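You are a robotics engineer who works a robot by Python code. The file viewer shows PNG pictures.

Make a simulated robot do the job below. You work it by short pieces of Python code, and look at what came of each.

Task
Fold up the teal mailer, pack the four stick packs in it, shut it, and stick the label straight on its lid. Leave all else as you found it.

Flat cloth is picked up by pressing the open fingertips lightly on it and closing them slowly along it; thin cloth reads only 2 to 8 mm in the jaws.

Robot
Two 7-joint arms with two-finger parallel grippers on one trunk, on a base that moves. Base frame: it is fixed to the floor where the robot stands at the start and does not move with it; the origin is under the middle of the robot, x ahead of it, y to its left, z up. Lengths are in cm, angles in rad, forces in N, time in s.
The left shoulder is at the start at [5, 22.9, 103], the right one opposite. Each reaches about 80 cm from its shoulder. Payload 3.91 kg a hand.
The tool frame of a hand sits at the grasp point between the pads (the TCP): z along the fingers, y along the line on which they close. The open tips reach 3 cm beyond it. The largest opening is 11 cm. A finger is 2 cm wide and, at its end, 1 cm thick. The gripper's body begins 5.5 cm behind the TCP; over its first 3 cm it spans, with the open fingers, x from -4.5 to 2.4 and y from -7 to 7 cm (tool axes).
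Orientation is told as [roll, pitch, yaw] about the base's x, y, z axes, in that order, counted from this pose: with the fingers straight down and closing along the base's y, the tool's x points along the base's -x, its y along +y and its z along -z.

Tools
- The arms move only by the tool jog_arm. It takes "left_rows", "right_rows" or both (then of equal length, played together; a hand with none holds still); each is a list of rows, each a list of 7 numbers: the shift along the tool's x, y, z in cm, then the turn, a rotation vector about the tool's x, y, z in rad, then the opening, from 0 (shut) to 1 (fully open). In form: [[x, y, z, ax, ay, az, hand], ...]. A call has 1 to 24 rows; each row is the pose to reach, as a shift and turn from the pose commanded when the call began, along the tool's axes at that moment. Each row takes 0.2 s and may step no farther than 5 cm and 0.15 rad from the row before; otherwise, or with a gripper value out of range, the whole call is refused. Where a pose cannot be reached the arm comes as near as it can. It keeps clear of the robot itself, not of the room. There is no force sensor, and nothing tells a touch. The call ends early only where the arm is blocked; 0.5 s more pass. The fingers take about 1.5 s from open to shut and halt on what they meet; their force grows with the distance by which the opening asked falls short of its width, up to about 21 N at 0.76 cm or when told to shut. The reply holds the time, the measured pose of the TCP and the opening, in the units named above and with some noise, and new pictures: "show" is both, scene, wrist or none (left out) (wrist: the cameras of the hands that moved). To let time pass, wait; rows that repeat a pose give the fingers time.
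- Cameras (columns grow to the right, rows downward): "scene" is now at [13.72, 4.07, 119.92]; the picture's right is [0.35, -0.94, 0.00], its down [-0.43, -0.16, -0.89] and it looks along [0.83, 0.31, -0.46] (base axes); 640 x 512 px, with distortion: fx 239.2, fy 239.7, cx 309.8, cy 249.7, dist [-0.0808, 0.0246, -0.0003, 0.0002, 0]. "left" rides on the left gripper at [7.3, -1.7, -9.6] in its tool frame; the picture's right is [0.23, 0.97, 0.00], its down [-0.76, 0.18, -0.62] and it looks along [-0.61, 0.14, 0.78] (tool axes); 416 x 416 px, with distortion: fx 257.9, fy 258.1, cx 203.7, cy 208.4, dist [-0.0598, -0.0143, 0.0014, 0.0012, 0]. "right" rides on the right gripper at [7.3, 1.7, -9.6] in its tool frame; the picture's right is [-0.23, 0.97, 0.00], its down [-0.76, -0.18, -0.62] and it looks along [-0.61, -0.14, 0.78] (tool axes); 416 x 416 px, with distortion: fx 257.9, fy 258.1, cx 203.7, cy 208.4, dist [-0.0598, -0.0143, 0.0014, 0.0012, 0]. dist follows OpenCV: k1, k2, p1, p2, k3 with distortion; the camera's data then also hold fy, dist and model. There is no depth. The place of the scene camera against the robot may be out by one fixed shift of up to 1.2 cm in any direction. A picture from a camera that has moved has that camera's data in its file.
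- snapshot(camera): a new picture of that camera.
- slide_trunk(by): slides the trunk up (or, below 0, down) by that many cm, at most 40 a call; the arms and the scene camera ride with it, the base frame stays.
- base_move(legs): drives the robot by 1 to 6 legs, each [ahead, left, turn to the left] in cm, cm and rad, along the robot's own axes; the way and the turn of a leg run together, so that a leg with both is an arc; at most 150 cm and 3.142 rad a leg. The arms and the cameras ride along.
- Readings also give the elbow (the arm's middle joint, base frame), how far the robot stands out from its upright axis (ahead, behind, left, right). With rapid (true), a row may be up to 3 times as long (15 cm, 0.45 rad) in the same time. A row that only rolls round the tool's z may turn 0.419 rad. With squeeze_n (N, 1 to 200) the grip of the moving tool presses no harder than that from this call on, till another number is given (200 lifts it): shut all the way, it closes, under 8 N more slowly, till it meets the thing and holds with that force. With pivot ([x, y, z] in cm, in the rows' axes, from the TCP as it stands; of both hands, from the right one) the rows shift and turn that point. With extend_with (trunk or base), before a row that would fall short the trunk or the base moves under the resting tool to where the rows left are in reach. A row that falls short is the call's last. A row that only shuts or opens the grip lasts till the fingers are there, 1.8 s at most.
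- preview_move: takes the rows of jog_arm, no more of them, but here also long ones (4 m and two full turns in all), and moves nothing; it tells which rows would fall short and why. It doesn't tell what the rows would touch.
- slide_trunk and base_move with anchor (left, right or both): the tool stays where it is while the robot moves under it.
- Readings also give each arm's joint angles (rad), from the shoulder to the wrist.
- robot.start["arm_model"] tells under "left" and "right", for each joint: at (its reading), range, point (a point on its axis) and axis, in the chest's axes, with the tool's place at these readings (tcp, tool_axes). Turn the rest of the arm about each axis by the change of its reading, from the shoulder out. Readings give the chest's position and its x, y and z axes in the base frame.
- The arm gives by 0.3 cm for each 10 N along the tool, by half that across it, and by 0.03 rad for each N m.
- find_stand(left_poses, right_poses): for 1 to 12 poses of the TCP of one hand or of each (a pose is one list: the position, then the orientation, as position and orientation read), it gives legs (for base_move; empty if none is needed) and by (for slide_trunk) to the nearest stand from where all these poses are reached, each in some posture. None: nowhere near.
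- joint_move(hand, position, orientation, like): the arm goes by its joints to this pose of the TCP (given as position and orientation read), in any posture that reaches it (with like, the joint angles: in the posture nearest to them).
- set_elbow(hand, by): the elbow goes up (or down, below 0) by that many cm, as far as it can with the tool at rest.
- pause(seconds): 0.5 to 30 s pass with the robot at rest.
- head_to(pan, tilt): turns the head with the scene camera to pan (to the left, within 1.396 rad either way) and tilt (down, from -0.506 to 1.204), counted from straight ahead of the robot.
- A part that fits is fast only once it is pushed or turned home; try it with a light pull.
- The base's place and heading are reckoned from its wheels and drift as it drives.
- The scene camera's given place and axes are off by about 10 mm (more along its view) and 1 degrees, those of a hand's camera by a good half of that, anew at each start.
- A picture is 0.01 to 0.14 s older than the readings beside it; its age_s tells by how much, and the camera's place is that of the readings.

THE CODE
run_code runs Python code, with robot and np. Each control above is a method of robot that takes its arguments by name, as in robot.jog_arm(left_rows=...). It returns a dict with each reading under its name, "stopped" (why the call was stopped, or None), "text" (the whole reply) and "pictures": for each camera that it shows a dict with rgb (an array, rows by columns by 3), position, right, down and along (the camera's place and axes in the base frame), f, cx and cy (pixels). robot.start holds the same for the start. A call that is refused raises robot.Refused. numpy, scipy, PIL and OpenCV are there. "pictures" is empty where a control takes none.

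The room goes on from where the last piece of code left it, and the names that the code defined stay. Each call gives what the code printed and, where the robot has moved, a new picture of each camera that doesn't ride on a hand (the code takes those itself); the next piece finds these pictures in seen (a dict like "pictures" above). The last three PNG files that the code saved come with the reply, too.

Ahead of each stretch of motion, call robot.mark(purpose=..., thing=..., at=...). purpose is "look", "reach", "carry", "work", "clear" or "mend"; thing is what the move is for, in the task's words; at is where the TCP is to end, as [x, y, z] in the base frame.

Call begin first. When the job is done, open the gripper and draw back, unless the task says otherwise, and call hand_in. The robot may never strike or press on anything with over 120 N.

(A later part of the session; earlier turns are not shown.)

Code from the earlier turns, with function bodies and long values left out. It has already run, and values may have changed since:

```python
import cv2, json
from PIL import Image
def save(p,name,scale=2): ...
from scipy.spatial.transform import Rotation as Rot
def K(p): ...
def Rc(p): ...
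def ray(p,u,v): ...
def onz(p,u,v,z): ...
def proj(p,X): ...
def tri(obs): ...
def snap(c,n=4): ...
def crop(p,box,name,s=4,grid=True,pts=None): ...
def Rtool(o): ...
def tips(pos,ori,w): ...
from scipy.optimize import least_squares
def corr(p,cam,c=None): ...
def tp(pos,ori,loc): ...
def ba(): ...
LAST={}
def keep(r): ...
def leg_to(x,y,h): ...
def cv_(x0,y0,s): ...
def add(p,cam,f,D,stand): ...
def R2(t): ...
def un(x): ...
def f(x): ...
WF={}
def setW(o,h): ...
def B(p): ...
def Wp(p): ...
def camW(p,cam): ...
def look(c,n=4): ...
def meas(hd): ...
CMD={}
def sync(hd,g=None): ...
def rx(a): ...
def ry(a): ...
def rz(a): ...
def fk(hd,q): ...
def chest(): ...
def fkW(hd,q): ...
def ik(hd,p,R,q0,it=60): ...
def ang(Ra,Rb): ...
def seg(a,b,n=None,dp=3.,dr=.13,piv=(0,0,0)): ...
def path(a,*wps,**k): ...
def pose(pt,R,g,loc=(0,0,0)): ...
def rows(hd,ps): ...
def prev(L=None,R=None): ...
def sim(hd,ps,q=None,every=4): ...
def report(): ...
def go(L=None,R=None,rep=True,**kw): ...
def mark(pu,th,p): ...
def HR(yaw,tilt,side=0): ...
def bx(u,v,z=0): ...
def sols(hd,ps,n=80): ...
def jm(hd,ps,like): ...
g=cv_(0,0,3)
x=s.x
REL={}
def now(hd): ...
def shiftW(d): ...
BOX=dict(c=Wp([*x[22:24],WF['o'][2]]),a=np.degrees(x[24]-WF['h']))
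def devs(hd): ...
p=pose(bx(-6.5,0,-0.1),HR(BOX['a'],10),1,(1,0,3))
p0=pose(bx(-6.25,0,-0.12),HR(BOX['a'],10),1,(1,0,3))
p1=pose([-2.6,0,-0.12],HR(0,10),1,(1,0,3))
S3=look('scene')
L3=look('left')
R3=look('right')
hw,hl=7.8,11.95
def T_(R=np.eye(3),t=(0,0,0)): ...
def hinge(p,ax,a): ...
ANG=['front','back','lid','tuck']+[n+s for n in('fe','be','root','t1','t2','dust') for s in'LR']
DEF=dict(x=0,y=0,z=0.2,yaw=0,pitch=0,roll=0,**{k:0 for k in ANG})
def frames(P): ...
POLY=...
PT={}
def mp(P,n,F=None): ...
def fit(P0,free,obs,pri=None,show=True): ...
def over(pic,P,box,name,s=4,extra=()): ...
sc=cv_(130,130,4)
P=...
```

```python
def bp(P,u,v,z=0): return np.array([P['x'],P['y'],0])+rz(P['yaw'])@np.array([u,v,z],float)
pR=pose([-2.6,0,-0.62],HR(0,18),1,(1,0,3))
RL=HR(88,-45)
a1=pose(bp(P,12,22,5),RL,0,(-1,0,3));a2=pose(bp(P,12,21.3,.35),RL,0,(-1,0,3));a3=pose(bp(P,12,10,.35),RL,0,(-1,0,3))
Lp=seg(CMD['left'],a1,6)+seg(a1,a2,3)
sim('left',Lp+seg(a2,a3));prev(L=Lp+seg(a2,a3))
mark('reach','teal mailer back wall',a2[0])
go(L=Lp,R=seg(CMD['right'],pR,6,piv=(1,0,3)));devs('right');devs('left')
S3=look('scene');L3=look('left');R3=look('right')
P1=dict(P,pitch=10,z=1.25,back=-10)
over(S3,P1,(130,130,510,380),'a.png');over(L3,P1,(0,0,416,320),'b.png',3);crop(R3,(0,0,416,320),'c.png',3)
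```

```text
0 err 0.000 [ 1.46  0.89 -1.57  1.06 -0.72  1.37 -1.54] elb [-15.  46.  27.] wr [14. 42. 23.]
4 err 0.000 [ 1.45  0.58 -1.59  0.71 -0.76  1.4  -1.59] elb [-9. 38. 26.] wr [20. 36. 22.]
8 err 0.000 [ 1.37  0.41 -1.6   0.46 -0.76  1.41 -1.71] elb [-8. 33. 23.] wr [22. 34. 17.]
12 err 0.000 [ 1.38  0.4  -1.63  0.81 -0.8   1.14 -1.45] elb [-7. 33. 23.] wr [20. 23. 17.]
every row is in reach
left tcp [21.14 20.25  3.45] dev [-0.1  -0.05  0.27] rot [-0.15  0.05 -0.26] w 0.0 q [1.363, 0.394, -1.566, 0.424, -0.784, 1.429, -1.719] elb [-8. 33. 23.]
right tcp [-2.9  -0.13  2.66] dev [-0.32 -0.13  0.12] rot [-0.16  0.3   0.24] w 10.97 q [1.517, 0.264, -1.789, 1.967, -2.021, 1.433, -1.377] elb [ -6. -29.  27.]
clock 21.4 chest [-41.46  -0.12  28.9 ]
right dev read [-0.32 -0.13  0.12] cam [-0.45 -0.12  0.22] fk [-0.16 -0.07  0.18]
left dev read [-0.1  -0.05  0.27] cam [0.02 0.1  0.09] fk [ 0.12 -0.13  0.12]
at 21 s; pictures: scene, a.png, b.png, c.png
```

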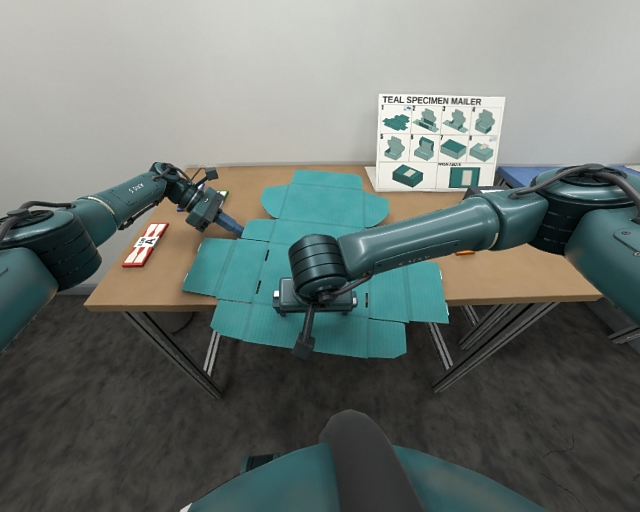

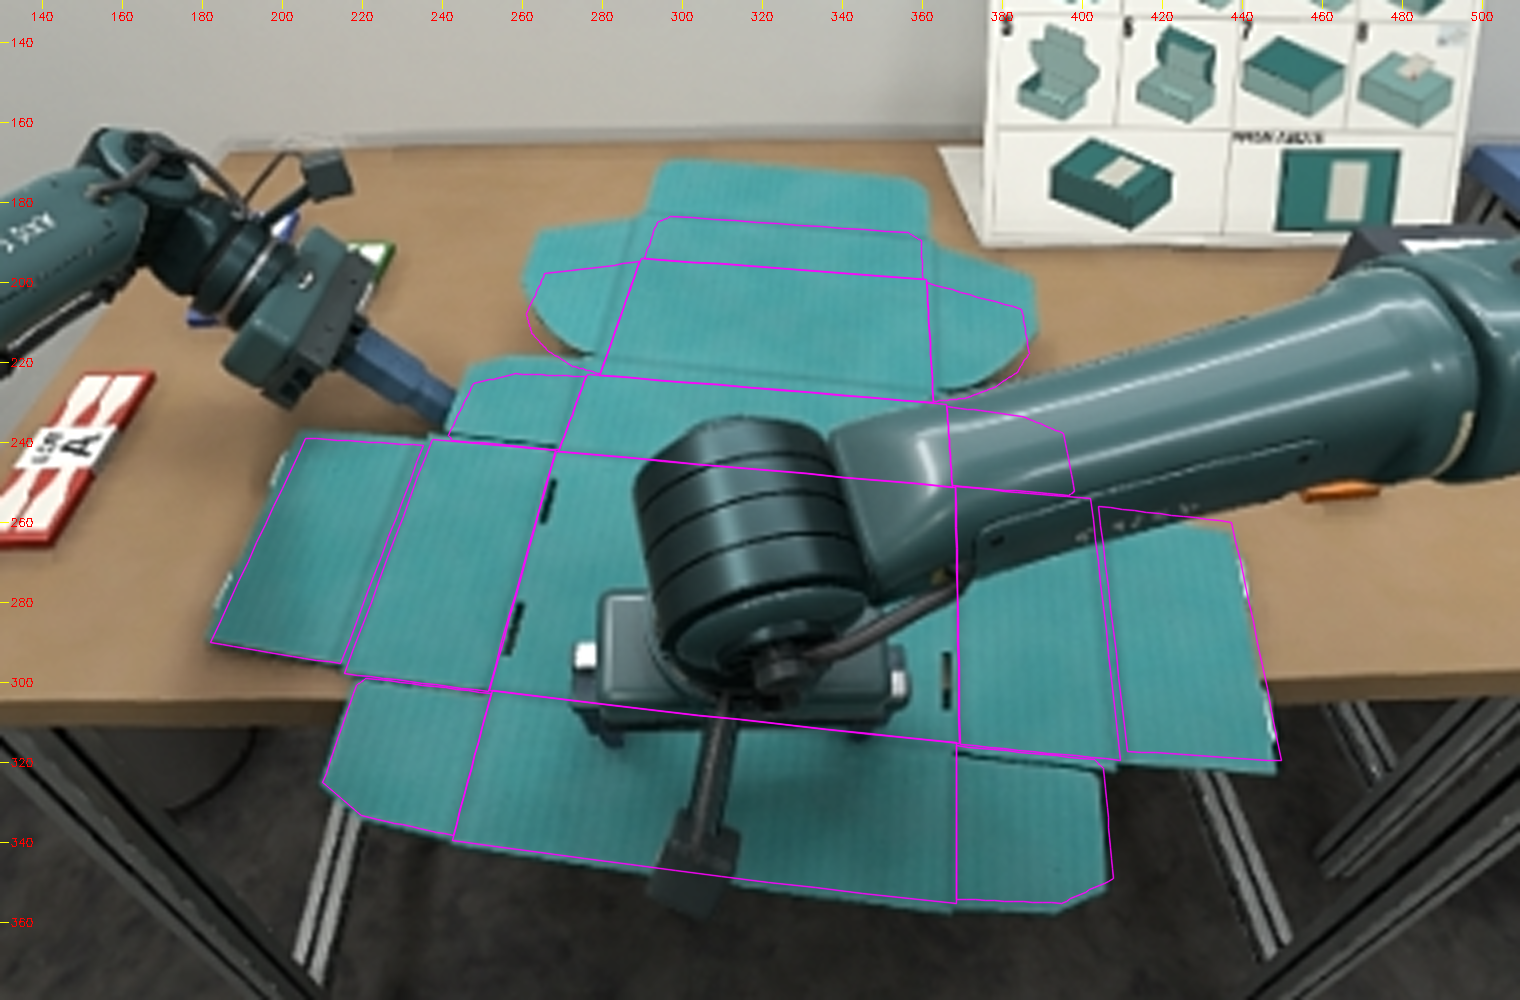

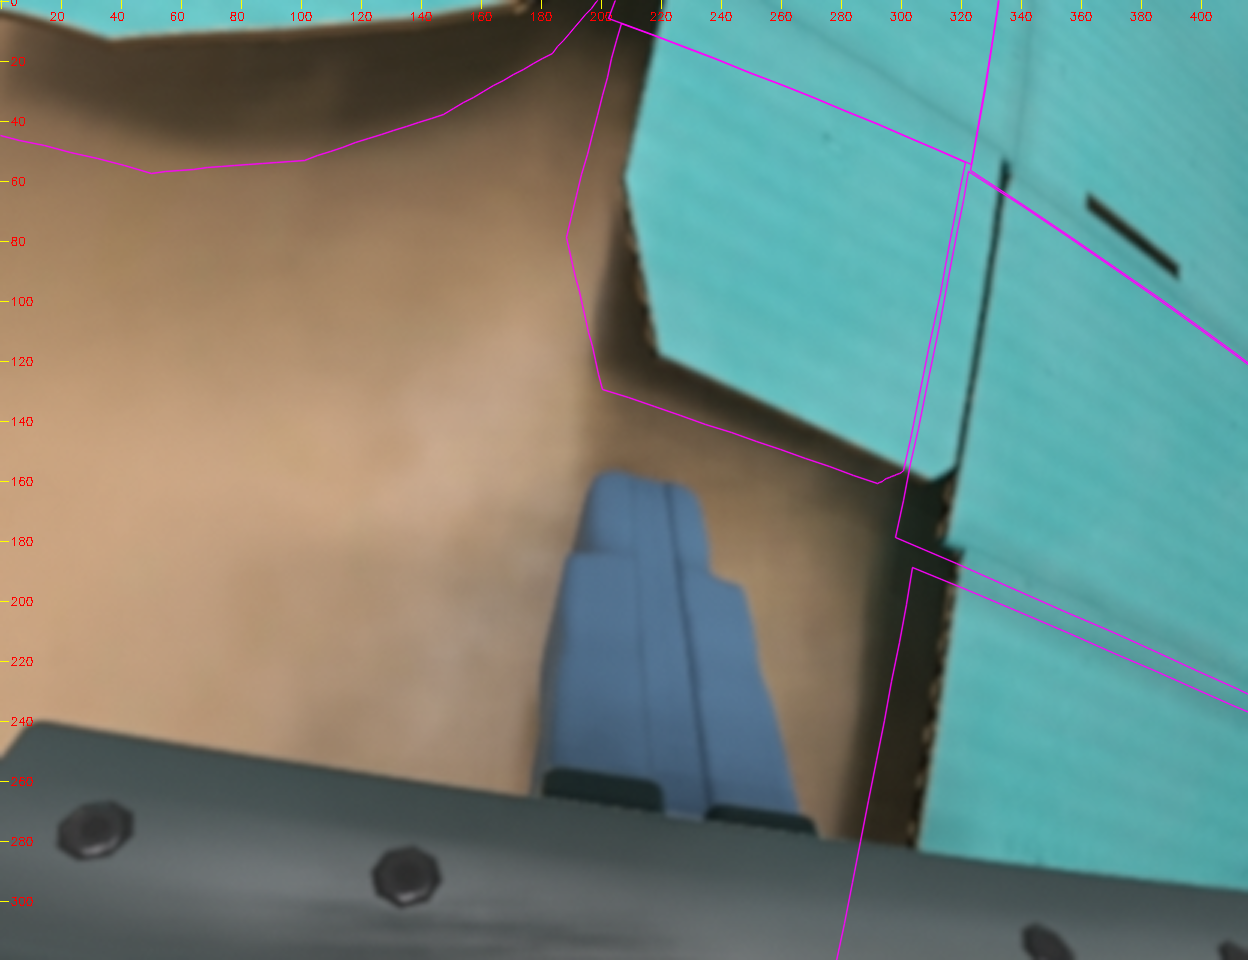

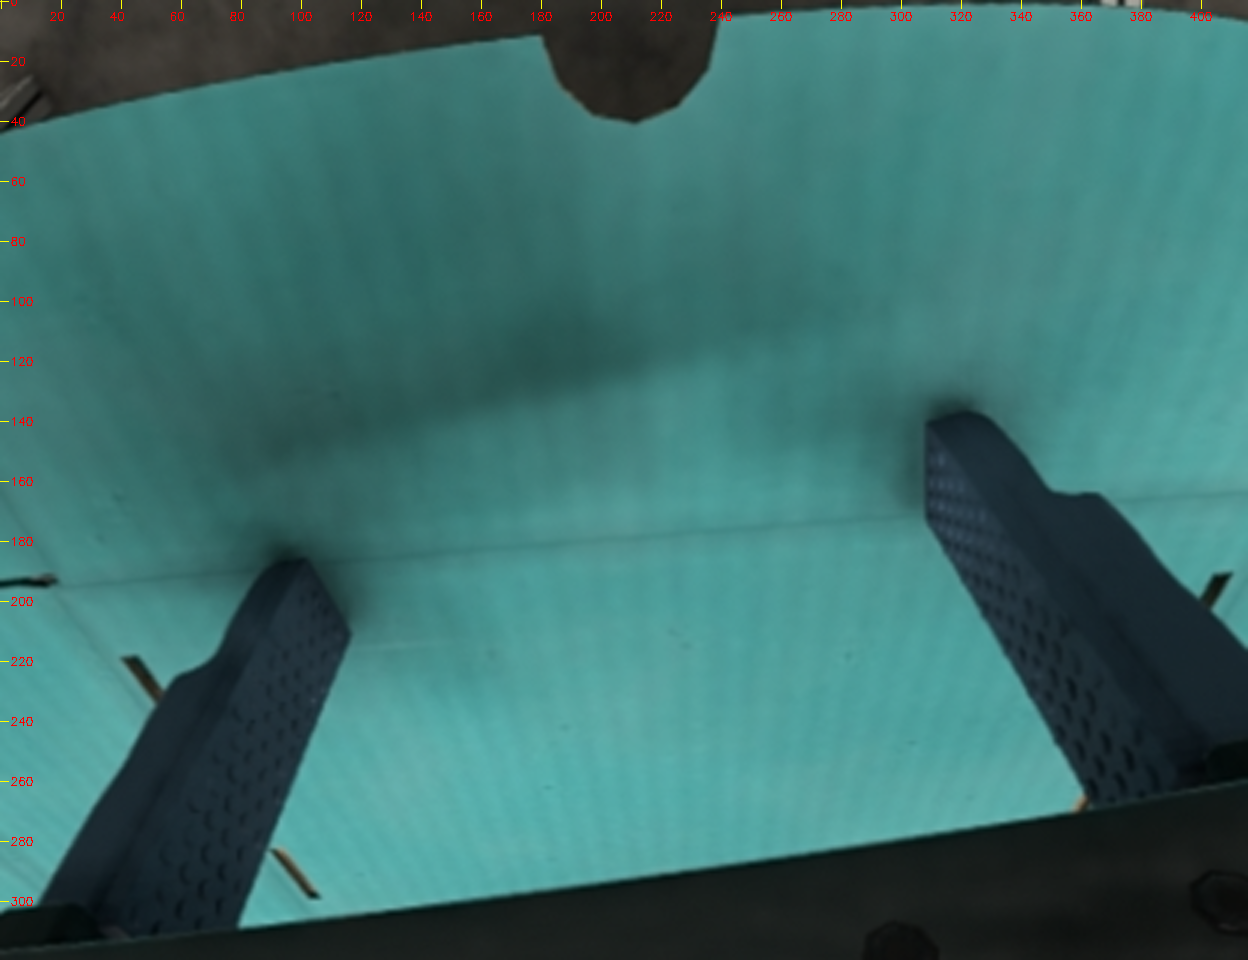

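```python
P=fit(P1,['x','y','z','yaw','pitch','roll','back','front','lid'],[(S3,sc,dict(wfL=(210,641),wbL=(303,432),wfR=(1276,773),cfL=(488,693),cfR=(957,751),cbL=(556,447),eAL=(321,783),eAR=(1107,886),fwL=(453,842),fwR=(951,912),lfL=(641,215),lfR=(932,238),dwL=(522,283),dfL=(539,232),dfR=(1032,279),tkL=(662,162),sfL=(514,628),sfR=(947,680),sbL=(548,500))),
 (L3,g,dict(cbL=(1006,160),sbL=(1133,236),bAL=(660,354),bBL=(626,177),dwL=(108,38),stbL=(945,545))),
 (R3,g,dict(cfR=(58,584),notch=(632,122)))])
mark('reach','teal mailer back wall',CMD['left'][0])
r=keep(robot.base_move(legs=[[4.0,0.5,-0.152]],anchor='both'));print(r['stopped'],LAST['robot x, y, heading']);report();devs('left');devs('right')
S3=look('scene');L3=look('left');R3=look('right')
over(S3,P,(130,130,510,380),'a.png');over(L3,P,(0,0,416,320),'b.png',3);over(R3,P,(0,0,416,320),'c.png',3)
```

```text
{'x': '5.81±0.05', 'y': '-0.31±0.05', 'z': '1.29±0.08', 'yaw': '-8.75±0.14', 'pitch': '11.94±0.89', 'roll': '1.75±0.41', 'back': '-1.35±1.74', 'front': '-1.63±3.13', 'lid': '-1.74±2.21'}
res [-1.5  0.5 -1.2 -0.1 -0.3 -0.3 -0.2  0.4  0.1  0.2 -0.6  0.4 -0.1  1.1  0.   0.8 -0.3  1.3  0.5  0.4 -1.  -0.2  0.2  0.6 -1.1 -0.4 -0.8 -0.  -0.
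 -0.5 -0.9 -0.1 -0.1  0.6  0.1  0.3 -0.1  0.5  0.1 -0.1 -0.  -0.4 -0.7 -0.6 -1.7 -1.   0.8  0.3 -0.4 -1.6 -0.2  0.1  0.3  0.6]
None [22.85, 32.52, -0.409]
left tcp [21.25 20.1   3.46] dev [ 0.02 -0.19  0.28] rot [ 0.25 -0.09 -0.37] w 0.0 q [1.351, 0.934, -1.613, 1.14, -0.785, 1.159, -1.518] elb [-6. 42. 24.]
right tcp [-3.05 -0.16  2.58] dev [-0.48 -0.16  0.04] rot [-0.22  0.18 -0.12] w 10.98 q [1.503, 0.103, -1.787, 1.974, -2.032, 1.454, -1.361] elb [ -6. -29.  26.]
clock 23.4 chest [-37.73   0.15  28.82]
left dev read [ 0.02 -0.19  0.28] cam [ 0.03 -0.21  0.11] fk [-0.08 -0.08  0.14]
right dev read [-0.48 -0.16  0.04] cam [-0.59 -0.2   0.21] fk [-0.45 -0.06  0.08]
at 23 s; pictures: scene, a.png, b.png, c.png
```

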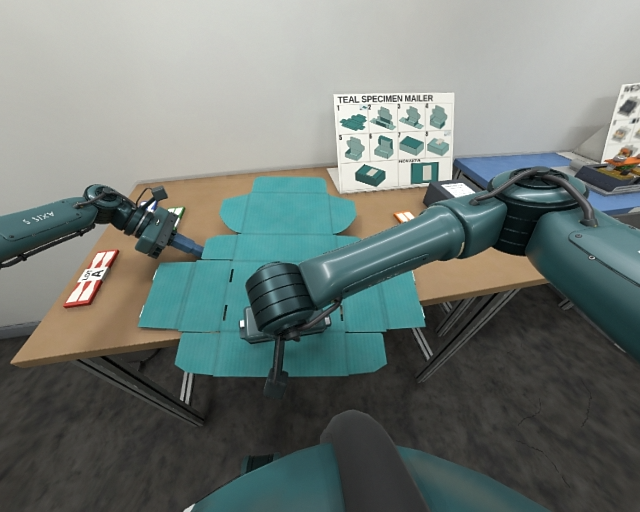

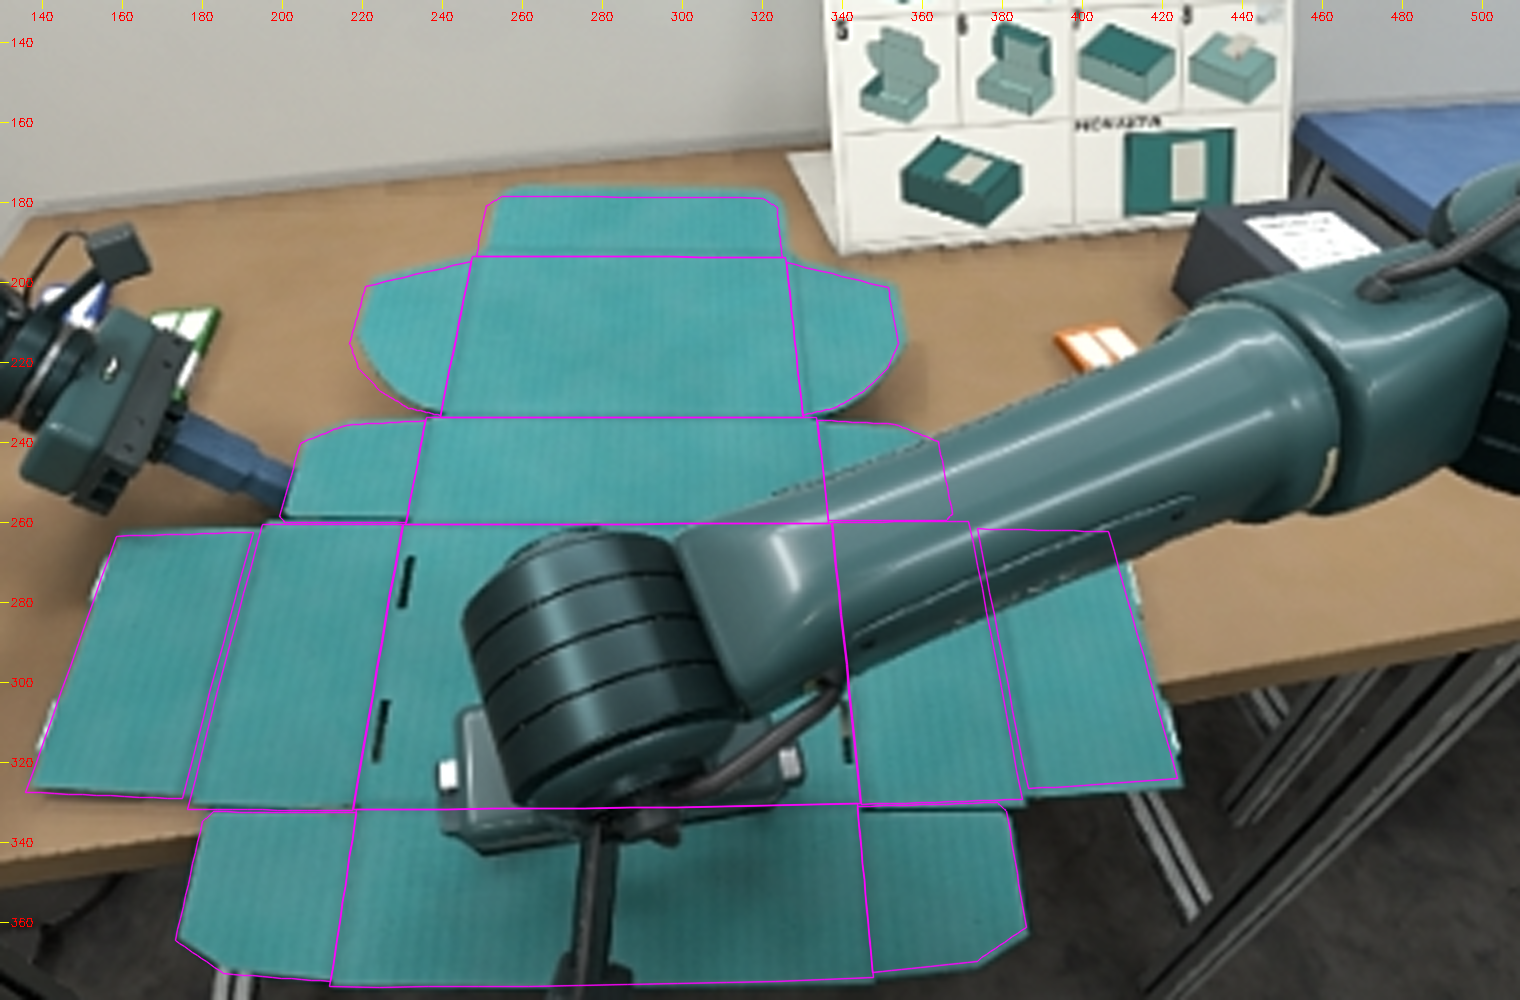

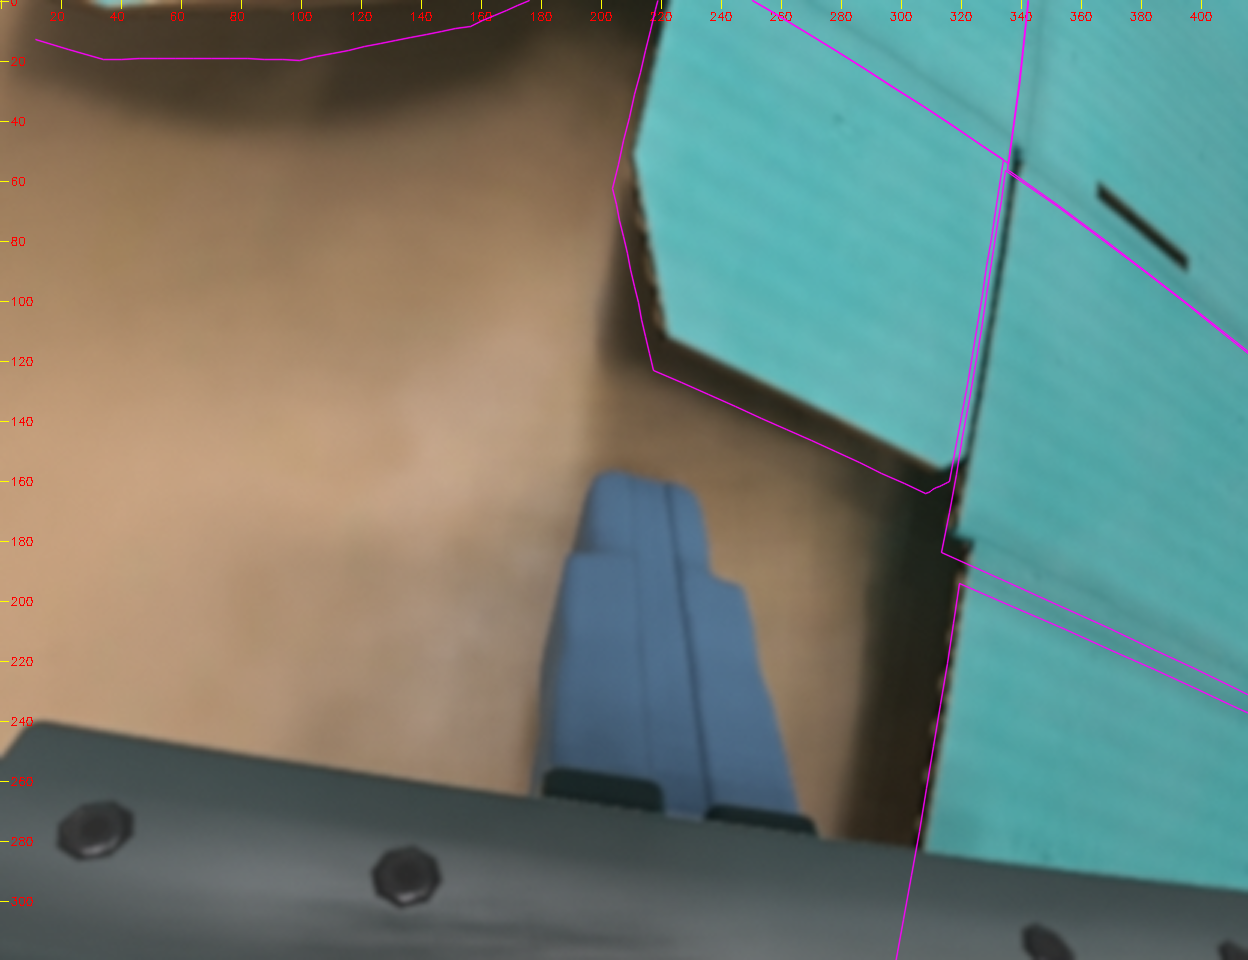

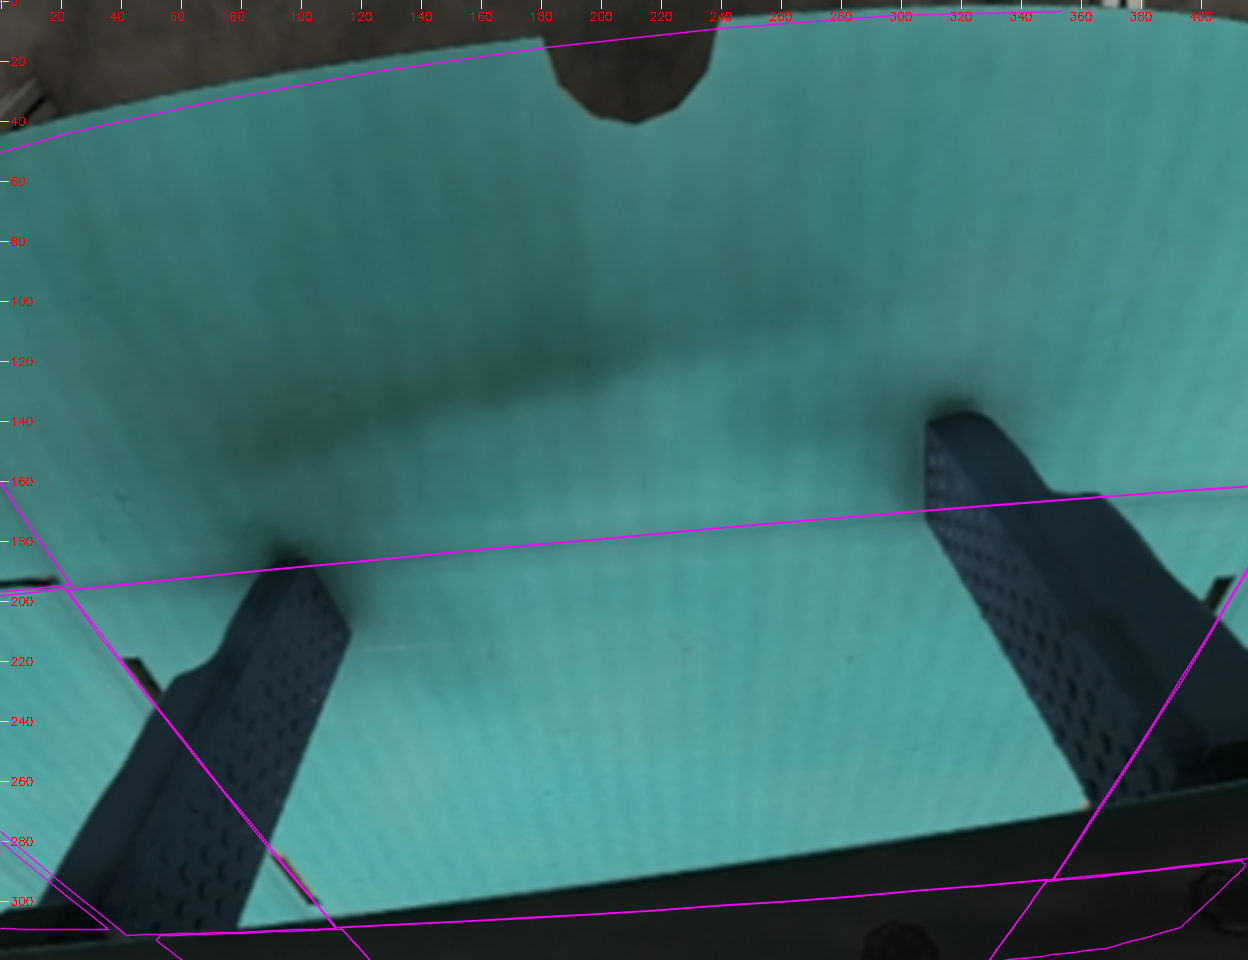

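```python
PF=dict(DEF,x=5.9,y=-.35,yaw=-8.75)
RL=HR(90+PF['yaw'],-65)
a2=pose(bp(PF,14.6,20,.3),RL,0,(-1,0,3));a3=pose(bp(PF,14.6,10.0,.3),RL,0,(-1,0,3))
a1=pose(bp(PF,14.6,21,.8),HR(90+PF['yaw'],-52),0,(-1,0,3))
Lp=seg(CMD['left'],a1,2,piv=(-1,0,3))+seg(a1,a2,2,piv=(-1,0,3))+seg(a2,a3,6)
prev(L=Lp)
pR=pose([-2.6,0,-0.82],HR(0,20),1,(1,0,3))
mark('reach','teal mailer back wall',a3[0])
go(L=Lp,R=seg(CMD['right'],pR,3,piv=(1,0,3)));devs('right');devs('left')
S3=look('scene');L3=look('left')
P1=dict(P,pitch=16,z=1.75,x=5.65,roll=2.4)
over(S3,P1,(100,130,480,400),'a.png');over(L3,P1,(0,0,416,320),'b.png',3)
```

```text
every row is in reach
left tcp [22.23  9.49  2.67] dev [ 0.03 -0.09  0.2 ] rot [ 0.16  0.12 -0.31] w 0.0 q [1.182, 0.641, -1.428, 0.841, -0.559, 1.278, -1.742] elb [-2. 35. 19.]
right tcp [-3.23 -0.16  2.47] dev [-0.54 -0.16  0.13] rot [-0.27  0.52 -0.15] w 11.01 q [1.504, 0.099, -1.803, 1.995, -2.066, 1.461, -1.33] elb [ -6. -29.  26.]
clock 25.8 chest [-37.71   0.15  28.82]
right dev read [-0.54 -0.16  0.13] cam [-0.65 -0.12  0.26] fk [-0.6  -0.17  0.08]
left dev read [ 0.03 -0.09  0.2 ] cam [ 0.22 -0.15  0.12] fk [ 0.11 -0.04  0.16]
at 26 s; pictures: scene, a.png, b.png
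```

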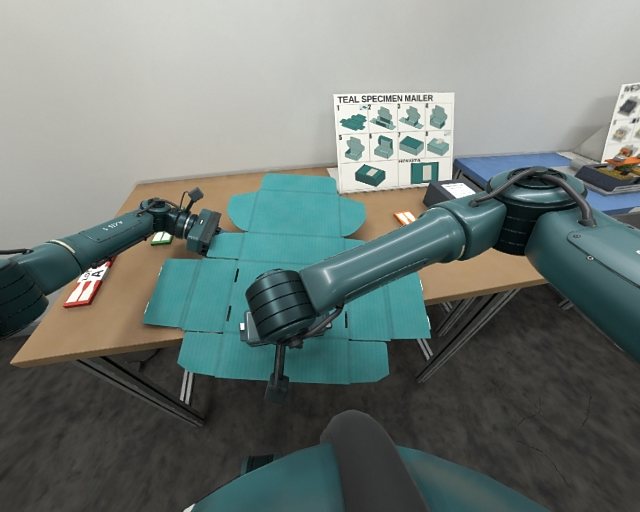

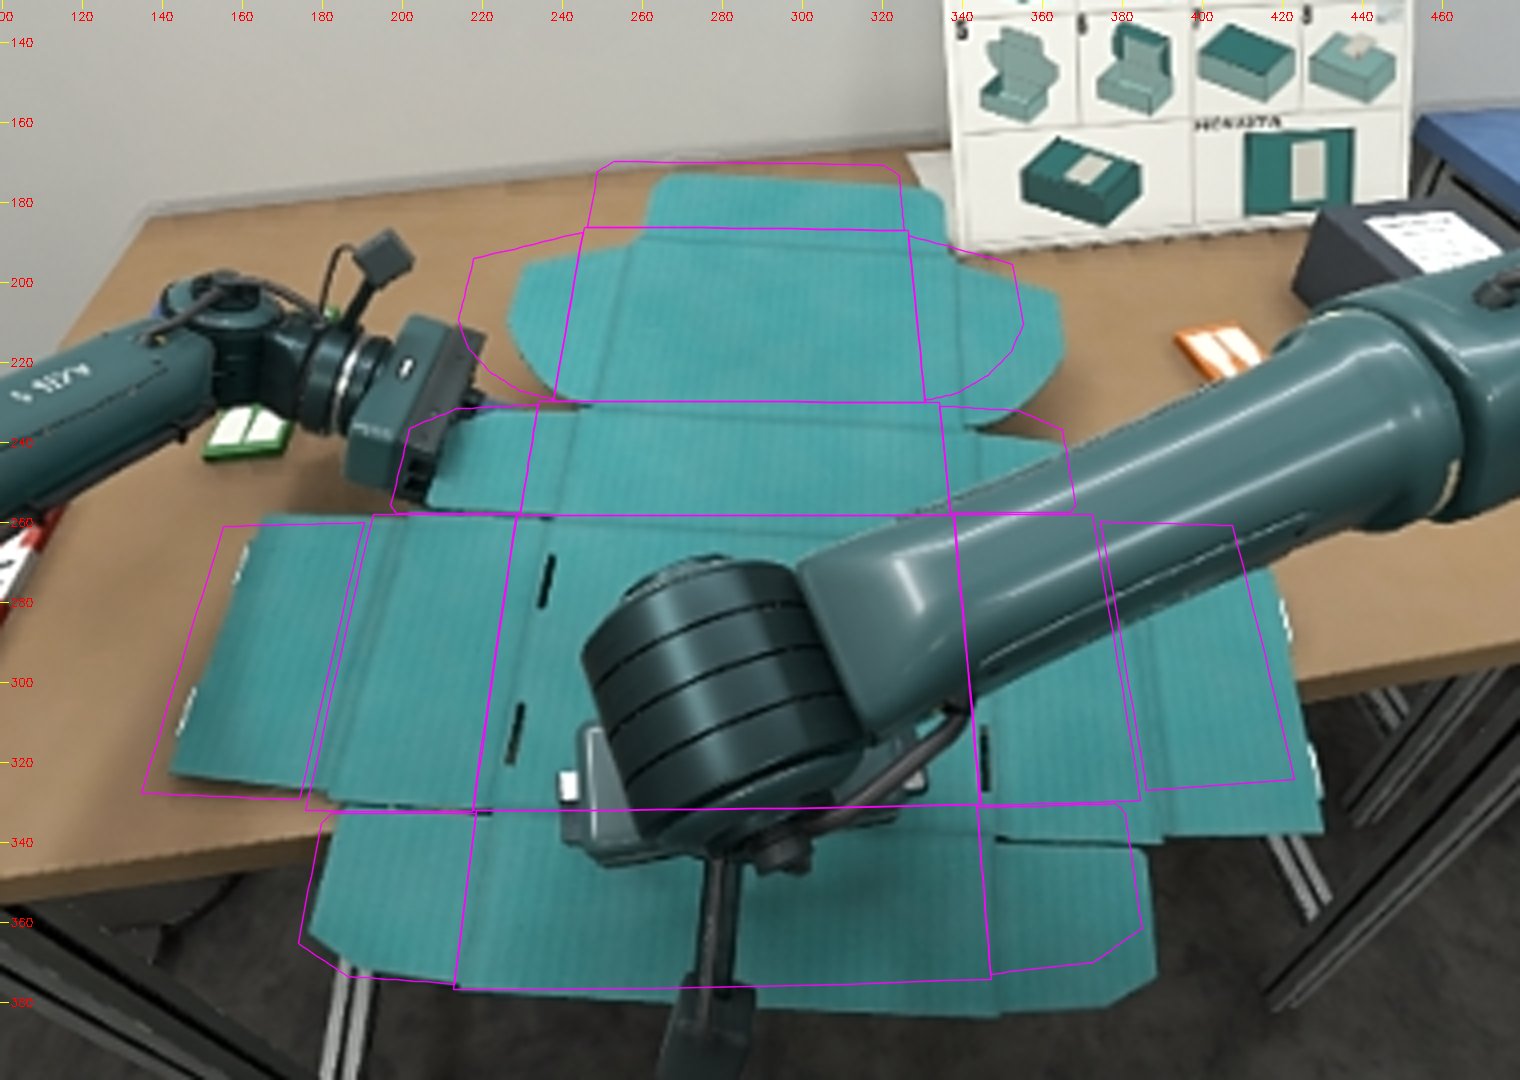

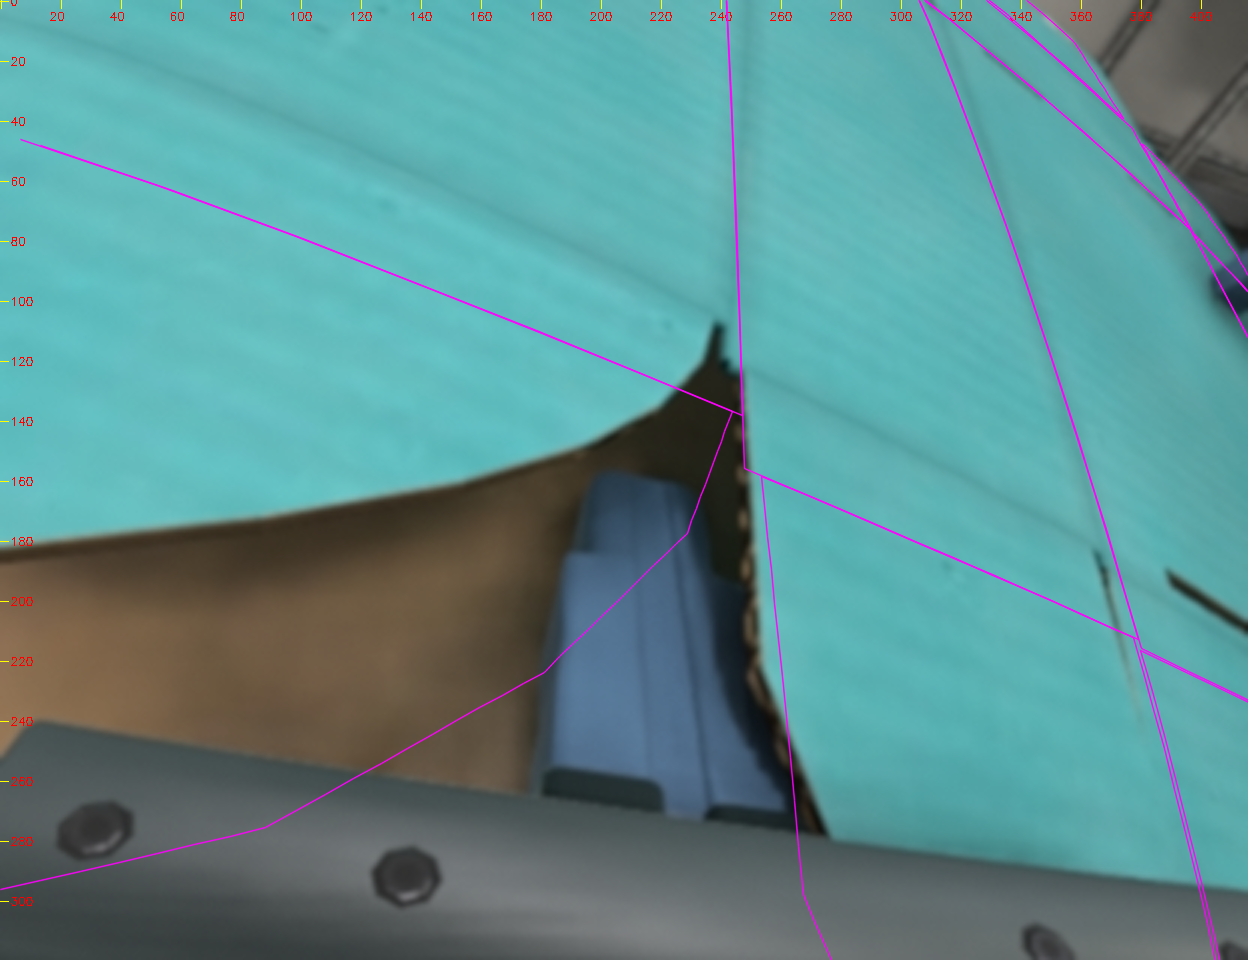

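```python
sc2=cv_(100,130,4)
P=fit(P1,['x','y','z','yaw','pitch','roll','back','front','lid','beL'],[(S3,sc2,dict(wfL=(170,773),wbL=(265,515),wfR=(1324,832),cfL=(491,813),cfR=(996,838),cbL=(553,518),eAL=(308,933),eAR=(1157,972),fwR=(997,1017),lfL=(640,238),lfR=(950,259),dwL=(507,318),dfL=(524,267),dfR=(1060,297),lhL=(592,405),sfL=(516,733),sfR=(985,758),sbL=(547,581))),
 (L3,g,dict(cbL=(1098,551),lhL=(718,323),bBL=(760,662)))])
def inbox(P,X):
    F=frames(P)['base'];return (np.array(X)-F[:3,3])@F[:3,:3]
p,R,_=CMD['left']
for loc in[(1,0,3),(1,1,3),(1,-1,3),(2.4,6,-5.5),(1,1.6,-5.5),(1,1.6,0)]: print(loc,inbox(P,p+R@np.array(loc,float)))
over(S3,P,(100,130,480,400),'a.png');over(L3,P,(0,0,416,320),'b.png',3);crop(S3,(150,190,270,280),'c.png',10)
```

```text
{'x': '4.81±0.07', 'y': '-1.45±0.07', 'z': '1.35±0.13', 'yaw': '-12.71±0.17', 'pitch': '15.67±0.98', 'roll': '3.11±0.51', 'back': '-2.93±1.67', 'front': '0.28±4.63', 'lid': '-2.15±1.78', 'beL': '4.58±1.81'}
res [ 0.  -0.5 -0.1 -0.8 -0.5  0.1  0.1 -0.8  0.4 -0.2 -0.4 -0.2  0.6 -0.7  0.1  0.8  0.8 -0.2 -0.9  0.6  1.1 -0.1 -0.1  1.4  0.3 -0.5 -0.2 -0.4  0.1
  0.4  0.2  0.   0.   0.1  0.1 -0.1  0.1  1.3  0.6  0.2 -0.1 -0.1]
(1, 0, 3) [14.41 11.26 -3.87]
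(1, 1, 3) [13.45 11.21 -3.59]
(1, -1, 3) [15.38 11.32 -4.14]
(2.4, 6, -5.5) [ 9.49 18.28  2.19]
(1, 1.6, -5.5) [13.34 19.04 -0.25]
(1, 1.6, 0) [13.04 13.95 -2.31]
at 26 s; pictures: a.png, b.png, c.png
```

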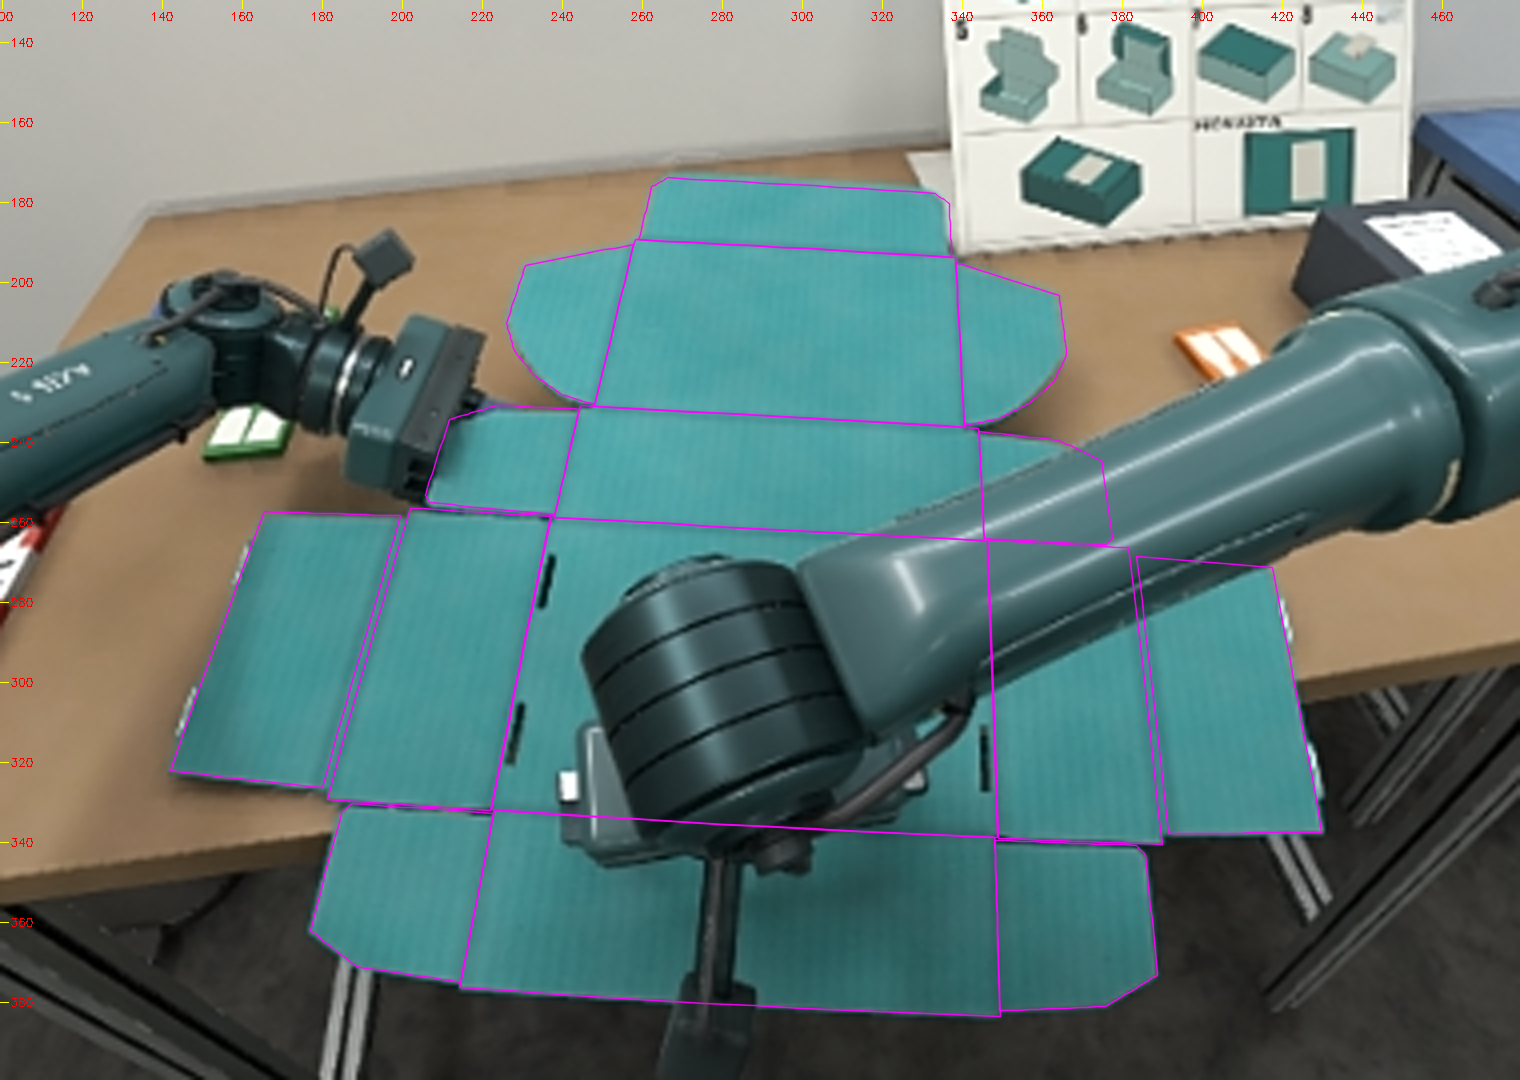

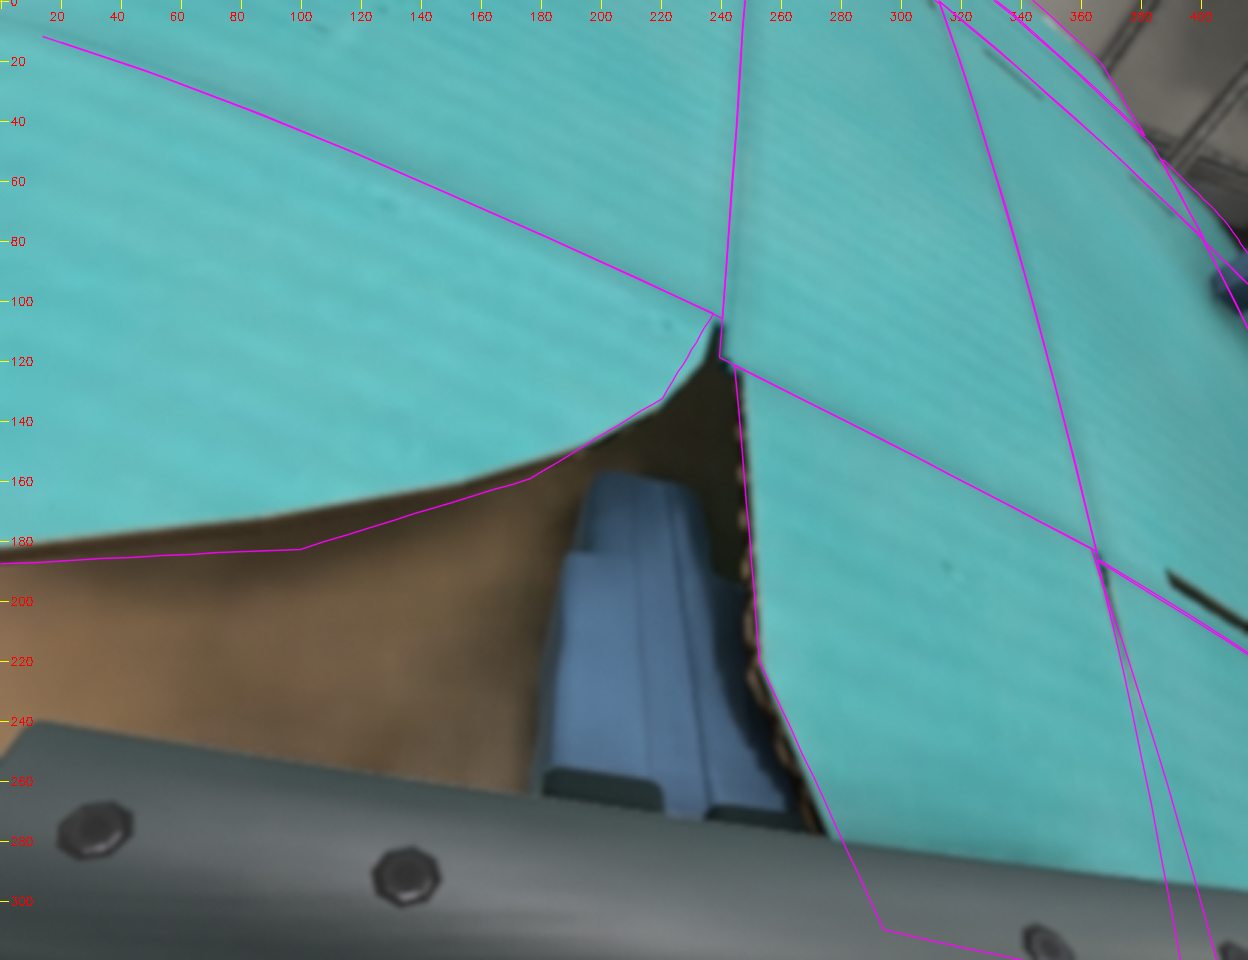

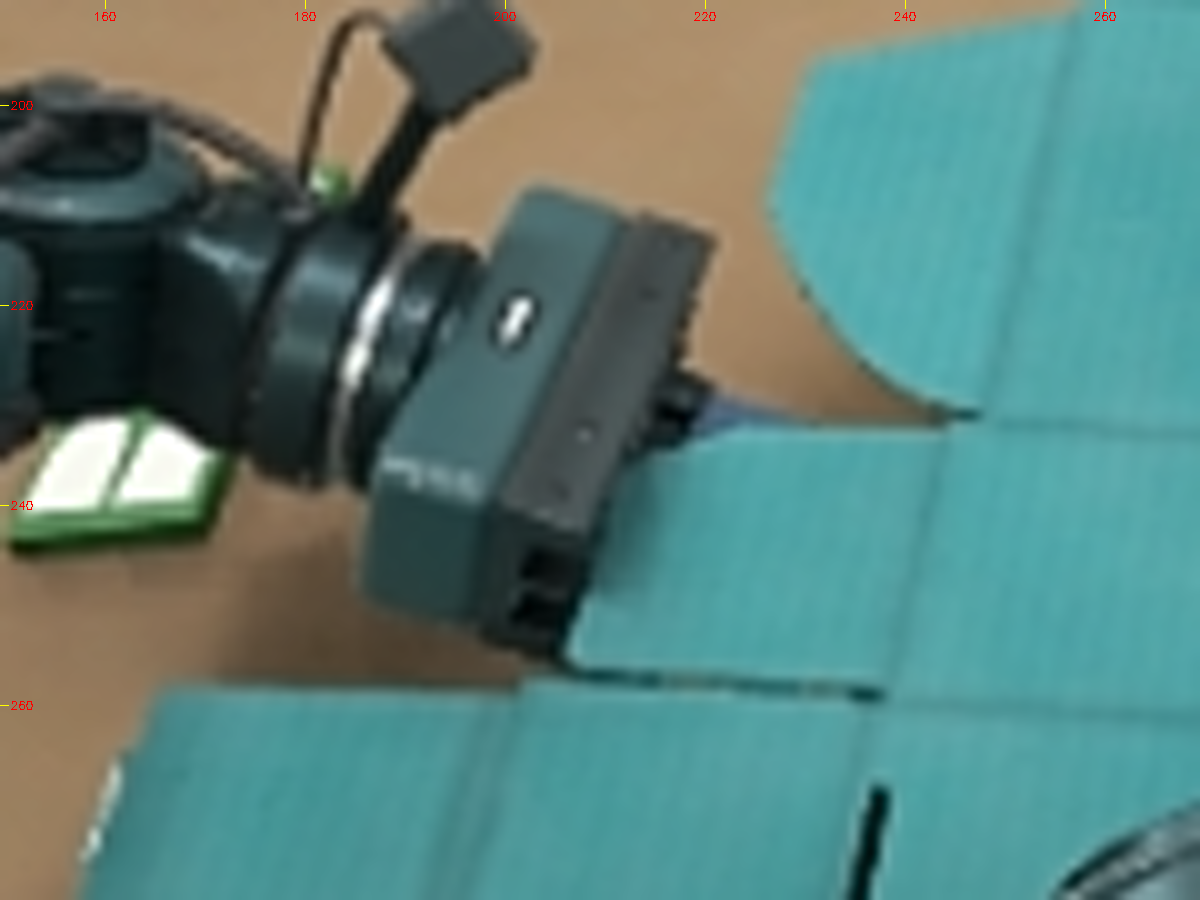

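```python
F=frames(P)['base'];nrm=F[:3,2];th=np.degrees(np.arctan2(-nrm[0],nrm[2]));print(th,nrm)
c_=ry(th)@F[:3,3];ux=ry(th)@F[:3,0];print(c_,ux)
PF=dict(DEF,x=c_[0],y=c_[1],yaw=np.degrees(np.arctan2(ux[1],ux[0])));print(PF['x'],PF['y'],PF['yaw'])
print('left tip in flat frame',inbox(PF,CMD['left'][0]+CMD['left'][1]@[1,0,3]))
CMD['right']=(CMD['right'][0]+[-.4,-.1,0],CMD['right'][1],1.)
RH=HR(PF['yaw'],35)
b1=pose([-2.5,0,2.6],HR(-3,22),1,(1,0,3));b2=pose(bp(PF,0.5,-1,4.0),HR(PF['yaw'],33),1,(1,0,3));b3=pose(bp(PF,2,-1,2.8),RH,1,(1,0,3));b4=pose(bp(PF,2,-1,-.3),RH,1,(1,0,3))
Rp=seg(CMD['right'],b1,3)+seg(b1,b2,3)+seg(b2,b3,1)+seg(b3,b4,5)
prev(R=Rp)
mark('work','teal mailer base',b4[0]);go(R=Rp);devs('right');devs('left')
S3=look('scene');L3=look('left');R3=look('right')
P1=dict(PF,back=18,beL=22)
over(S3,P1,(100,130,480,400),'a.png');over(L3,P1,(0,0,416,320),'b.png',3);over(R3,P1,(0,0,416,320),'c.png',3)
```

```text
15.960509284318661 [-0.27  0.01  0.96]
[ 4.99 -1.45 -0.02] [ 0.98 -0.21  0.  ]
4.993582418697153 -1.4495778774389245 -12.229146123557625
left tip in flat frame [14.67 11.29  1.91]
every row is in reach
left tcp [22.17  9.45  2.41] dev [-0.03 -0.14 -0.06] rot [ 0.26  0.01 -0.1 ] w 0.0 q [1.176, 0.644, -1.429, 0.85, -0.559, 1.267, -1.744] elb [-3. 34. 19.]
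right tcp [ 5.86 -2.68  3.43] dev [ 0.01 -0.03  0.7 ] rot [ 0.24 -0.65 -0.45] w 10.96 q [1.546, 0.087, -1.873, 1.833, -2.276, 1.477, -1.196] elb [ -6. -29.  28.]
clock 28.6 chest [-37.74   0.16  28.83]
right dev read [ 0.01 -0.03  0.7 ] cam [0.03 0.02 0.72] fk [-0.03  0.1   0.58]
left dev read [-0.03 -0.14 -0.06] cam [-0.08 -0.14 -0.14] fk [-0.04 -0.11 -0.1 ]
at 29 s; pictures: scene, a.png, b.png, c.png
```

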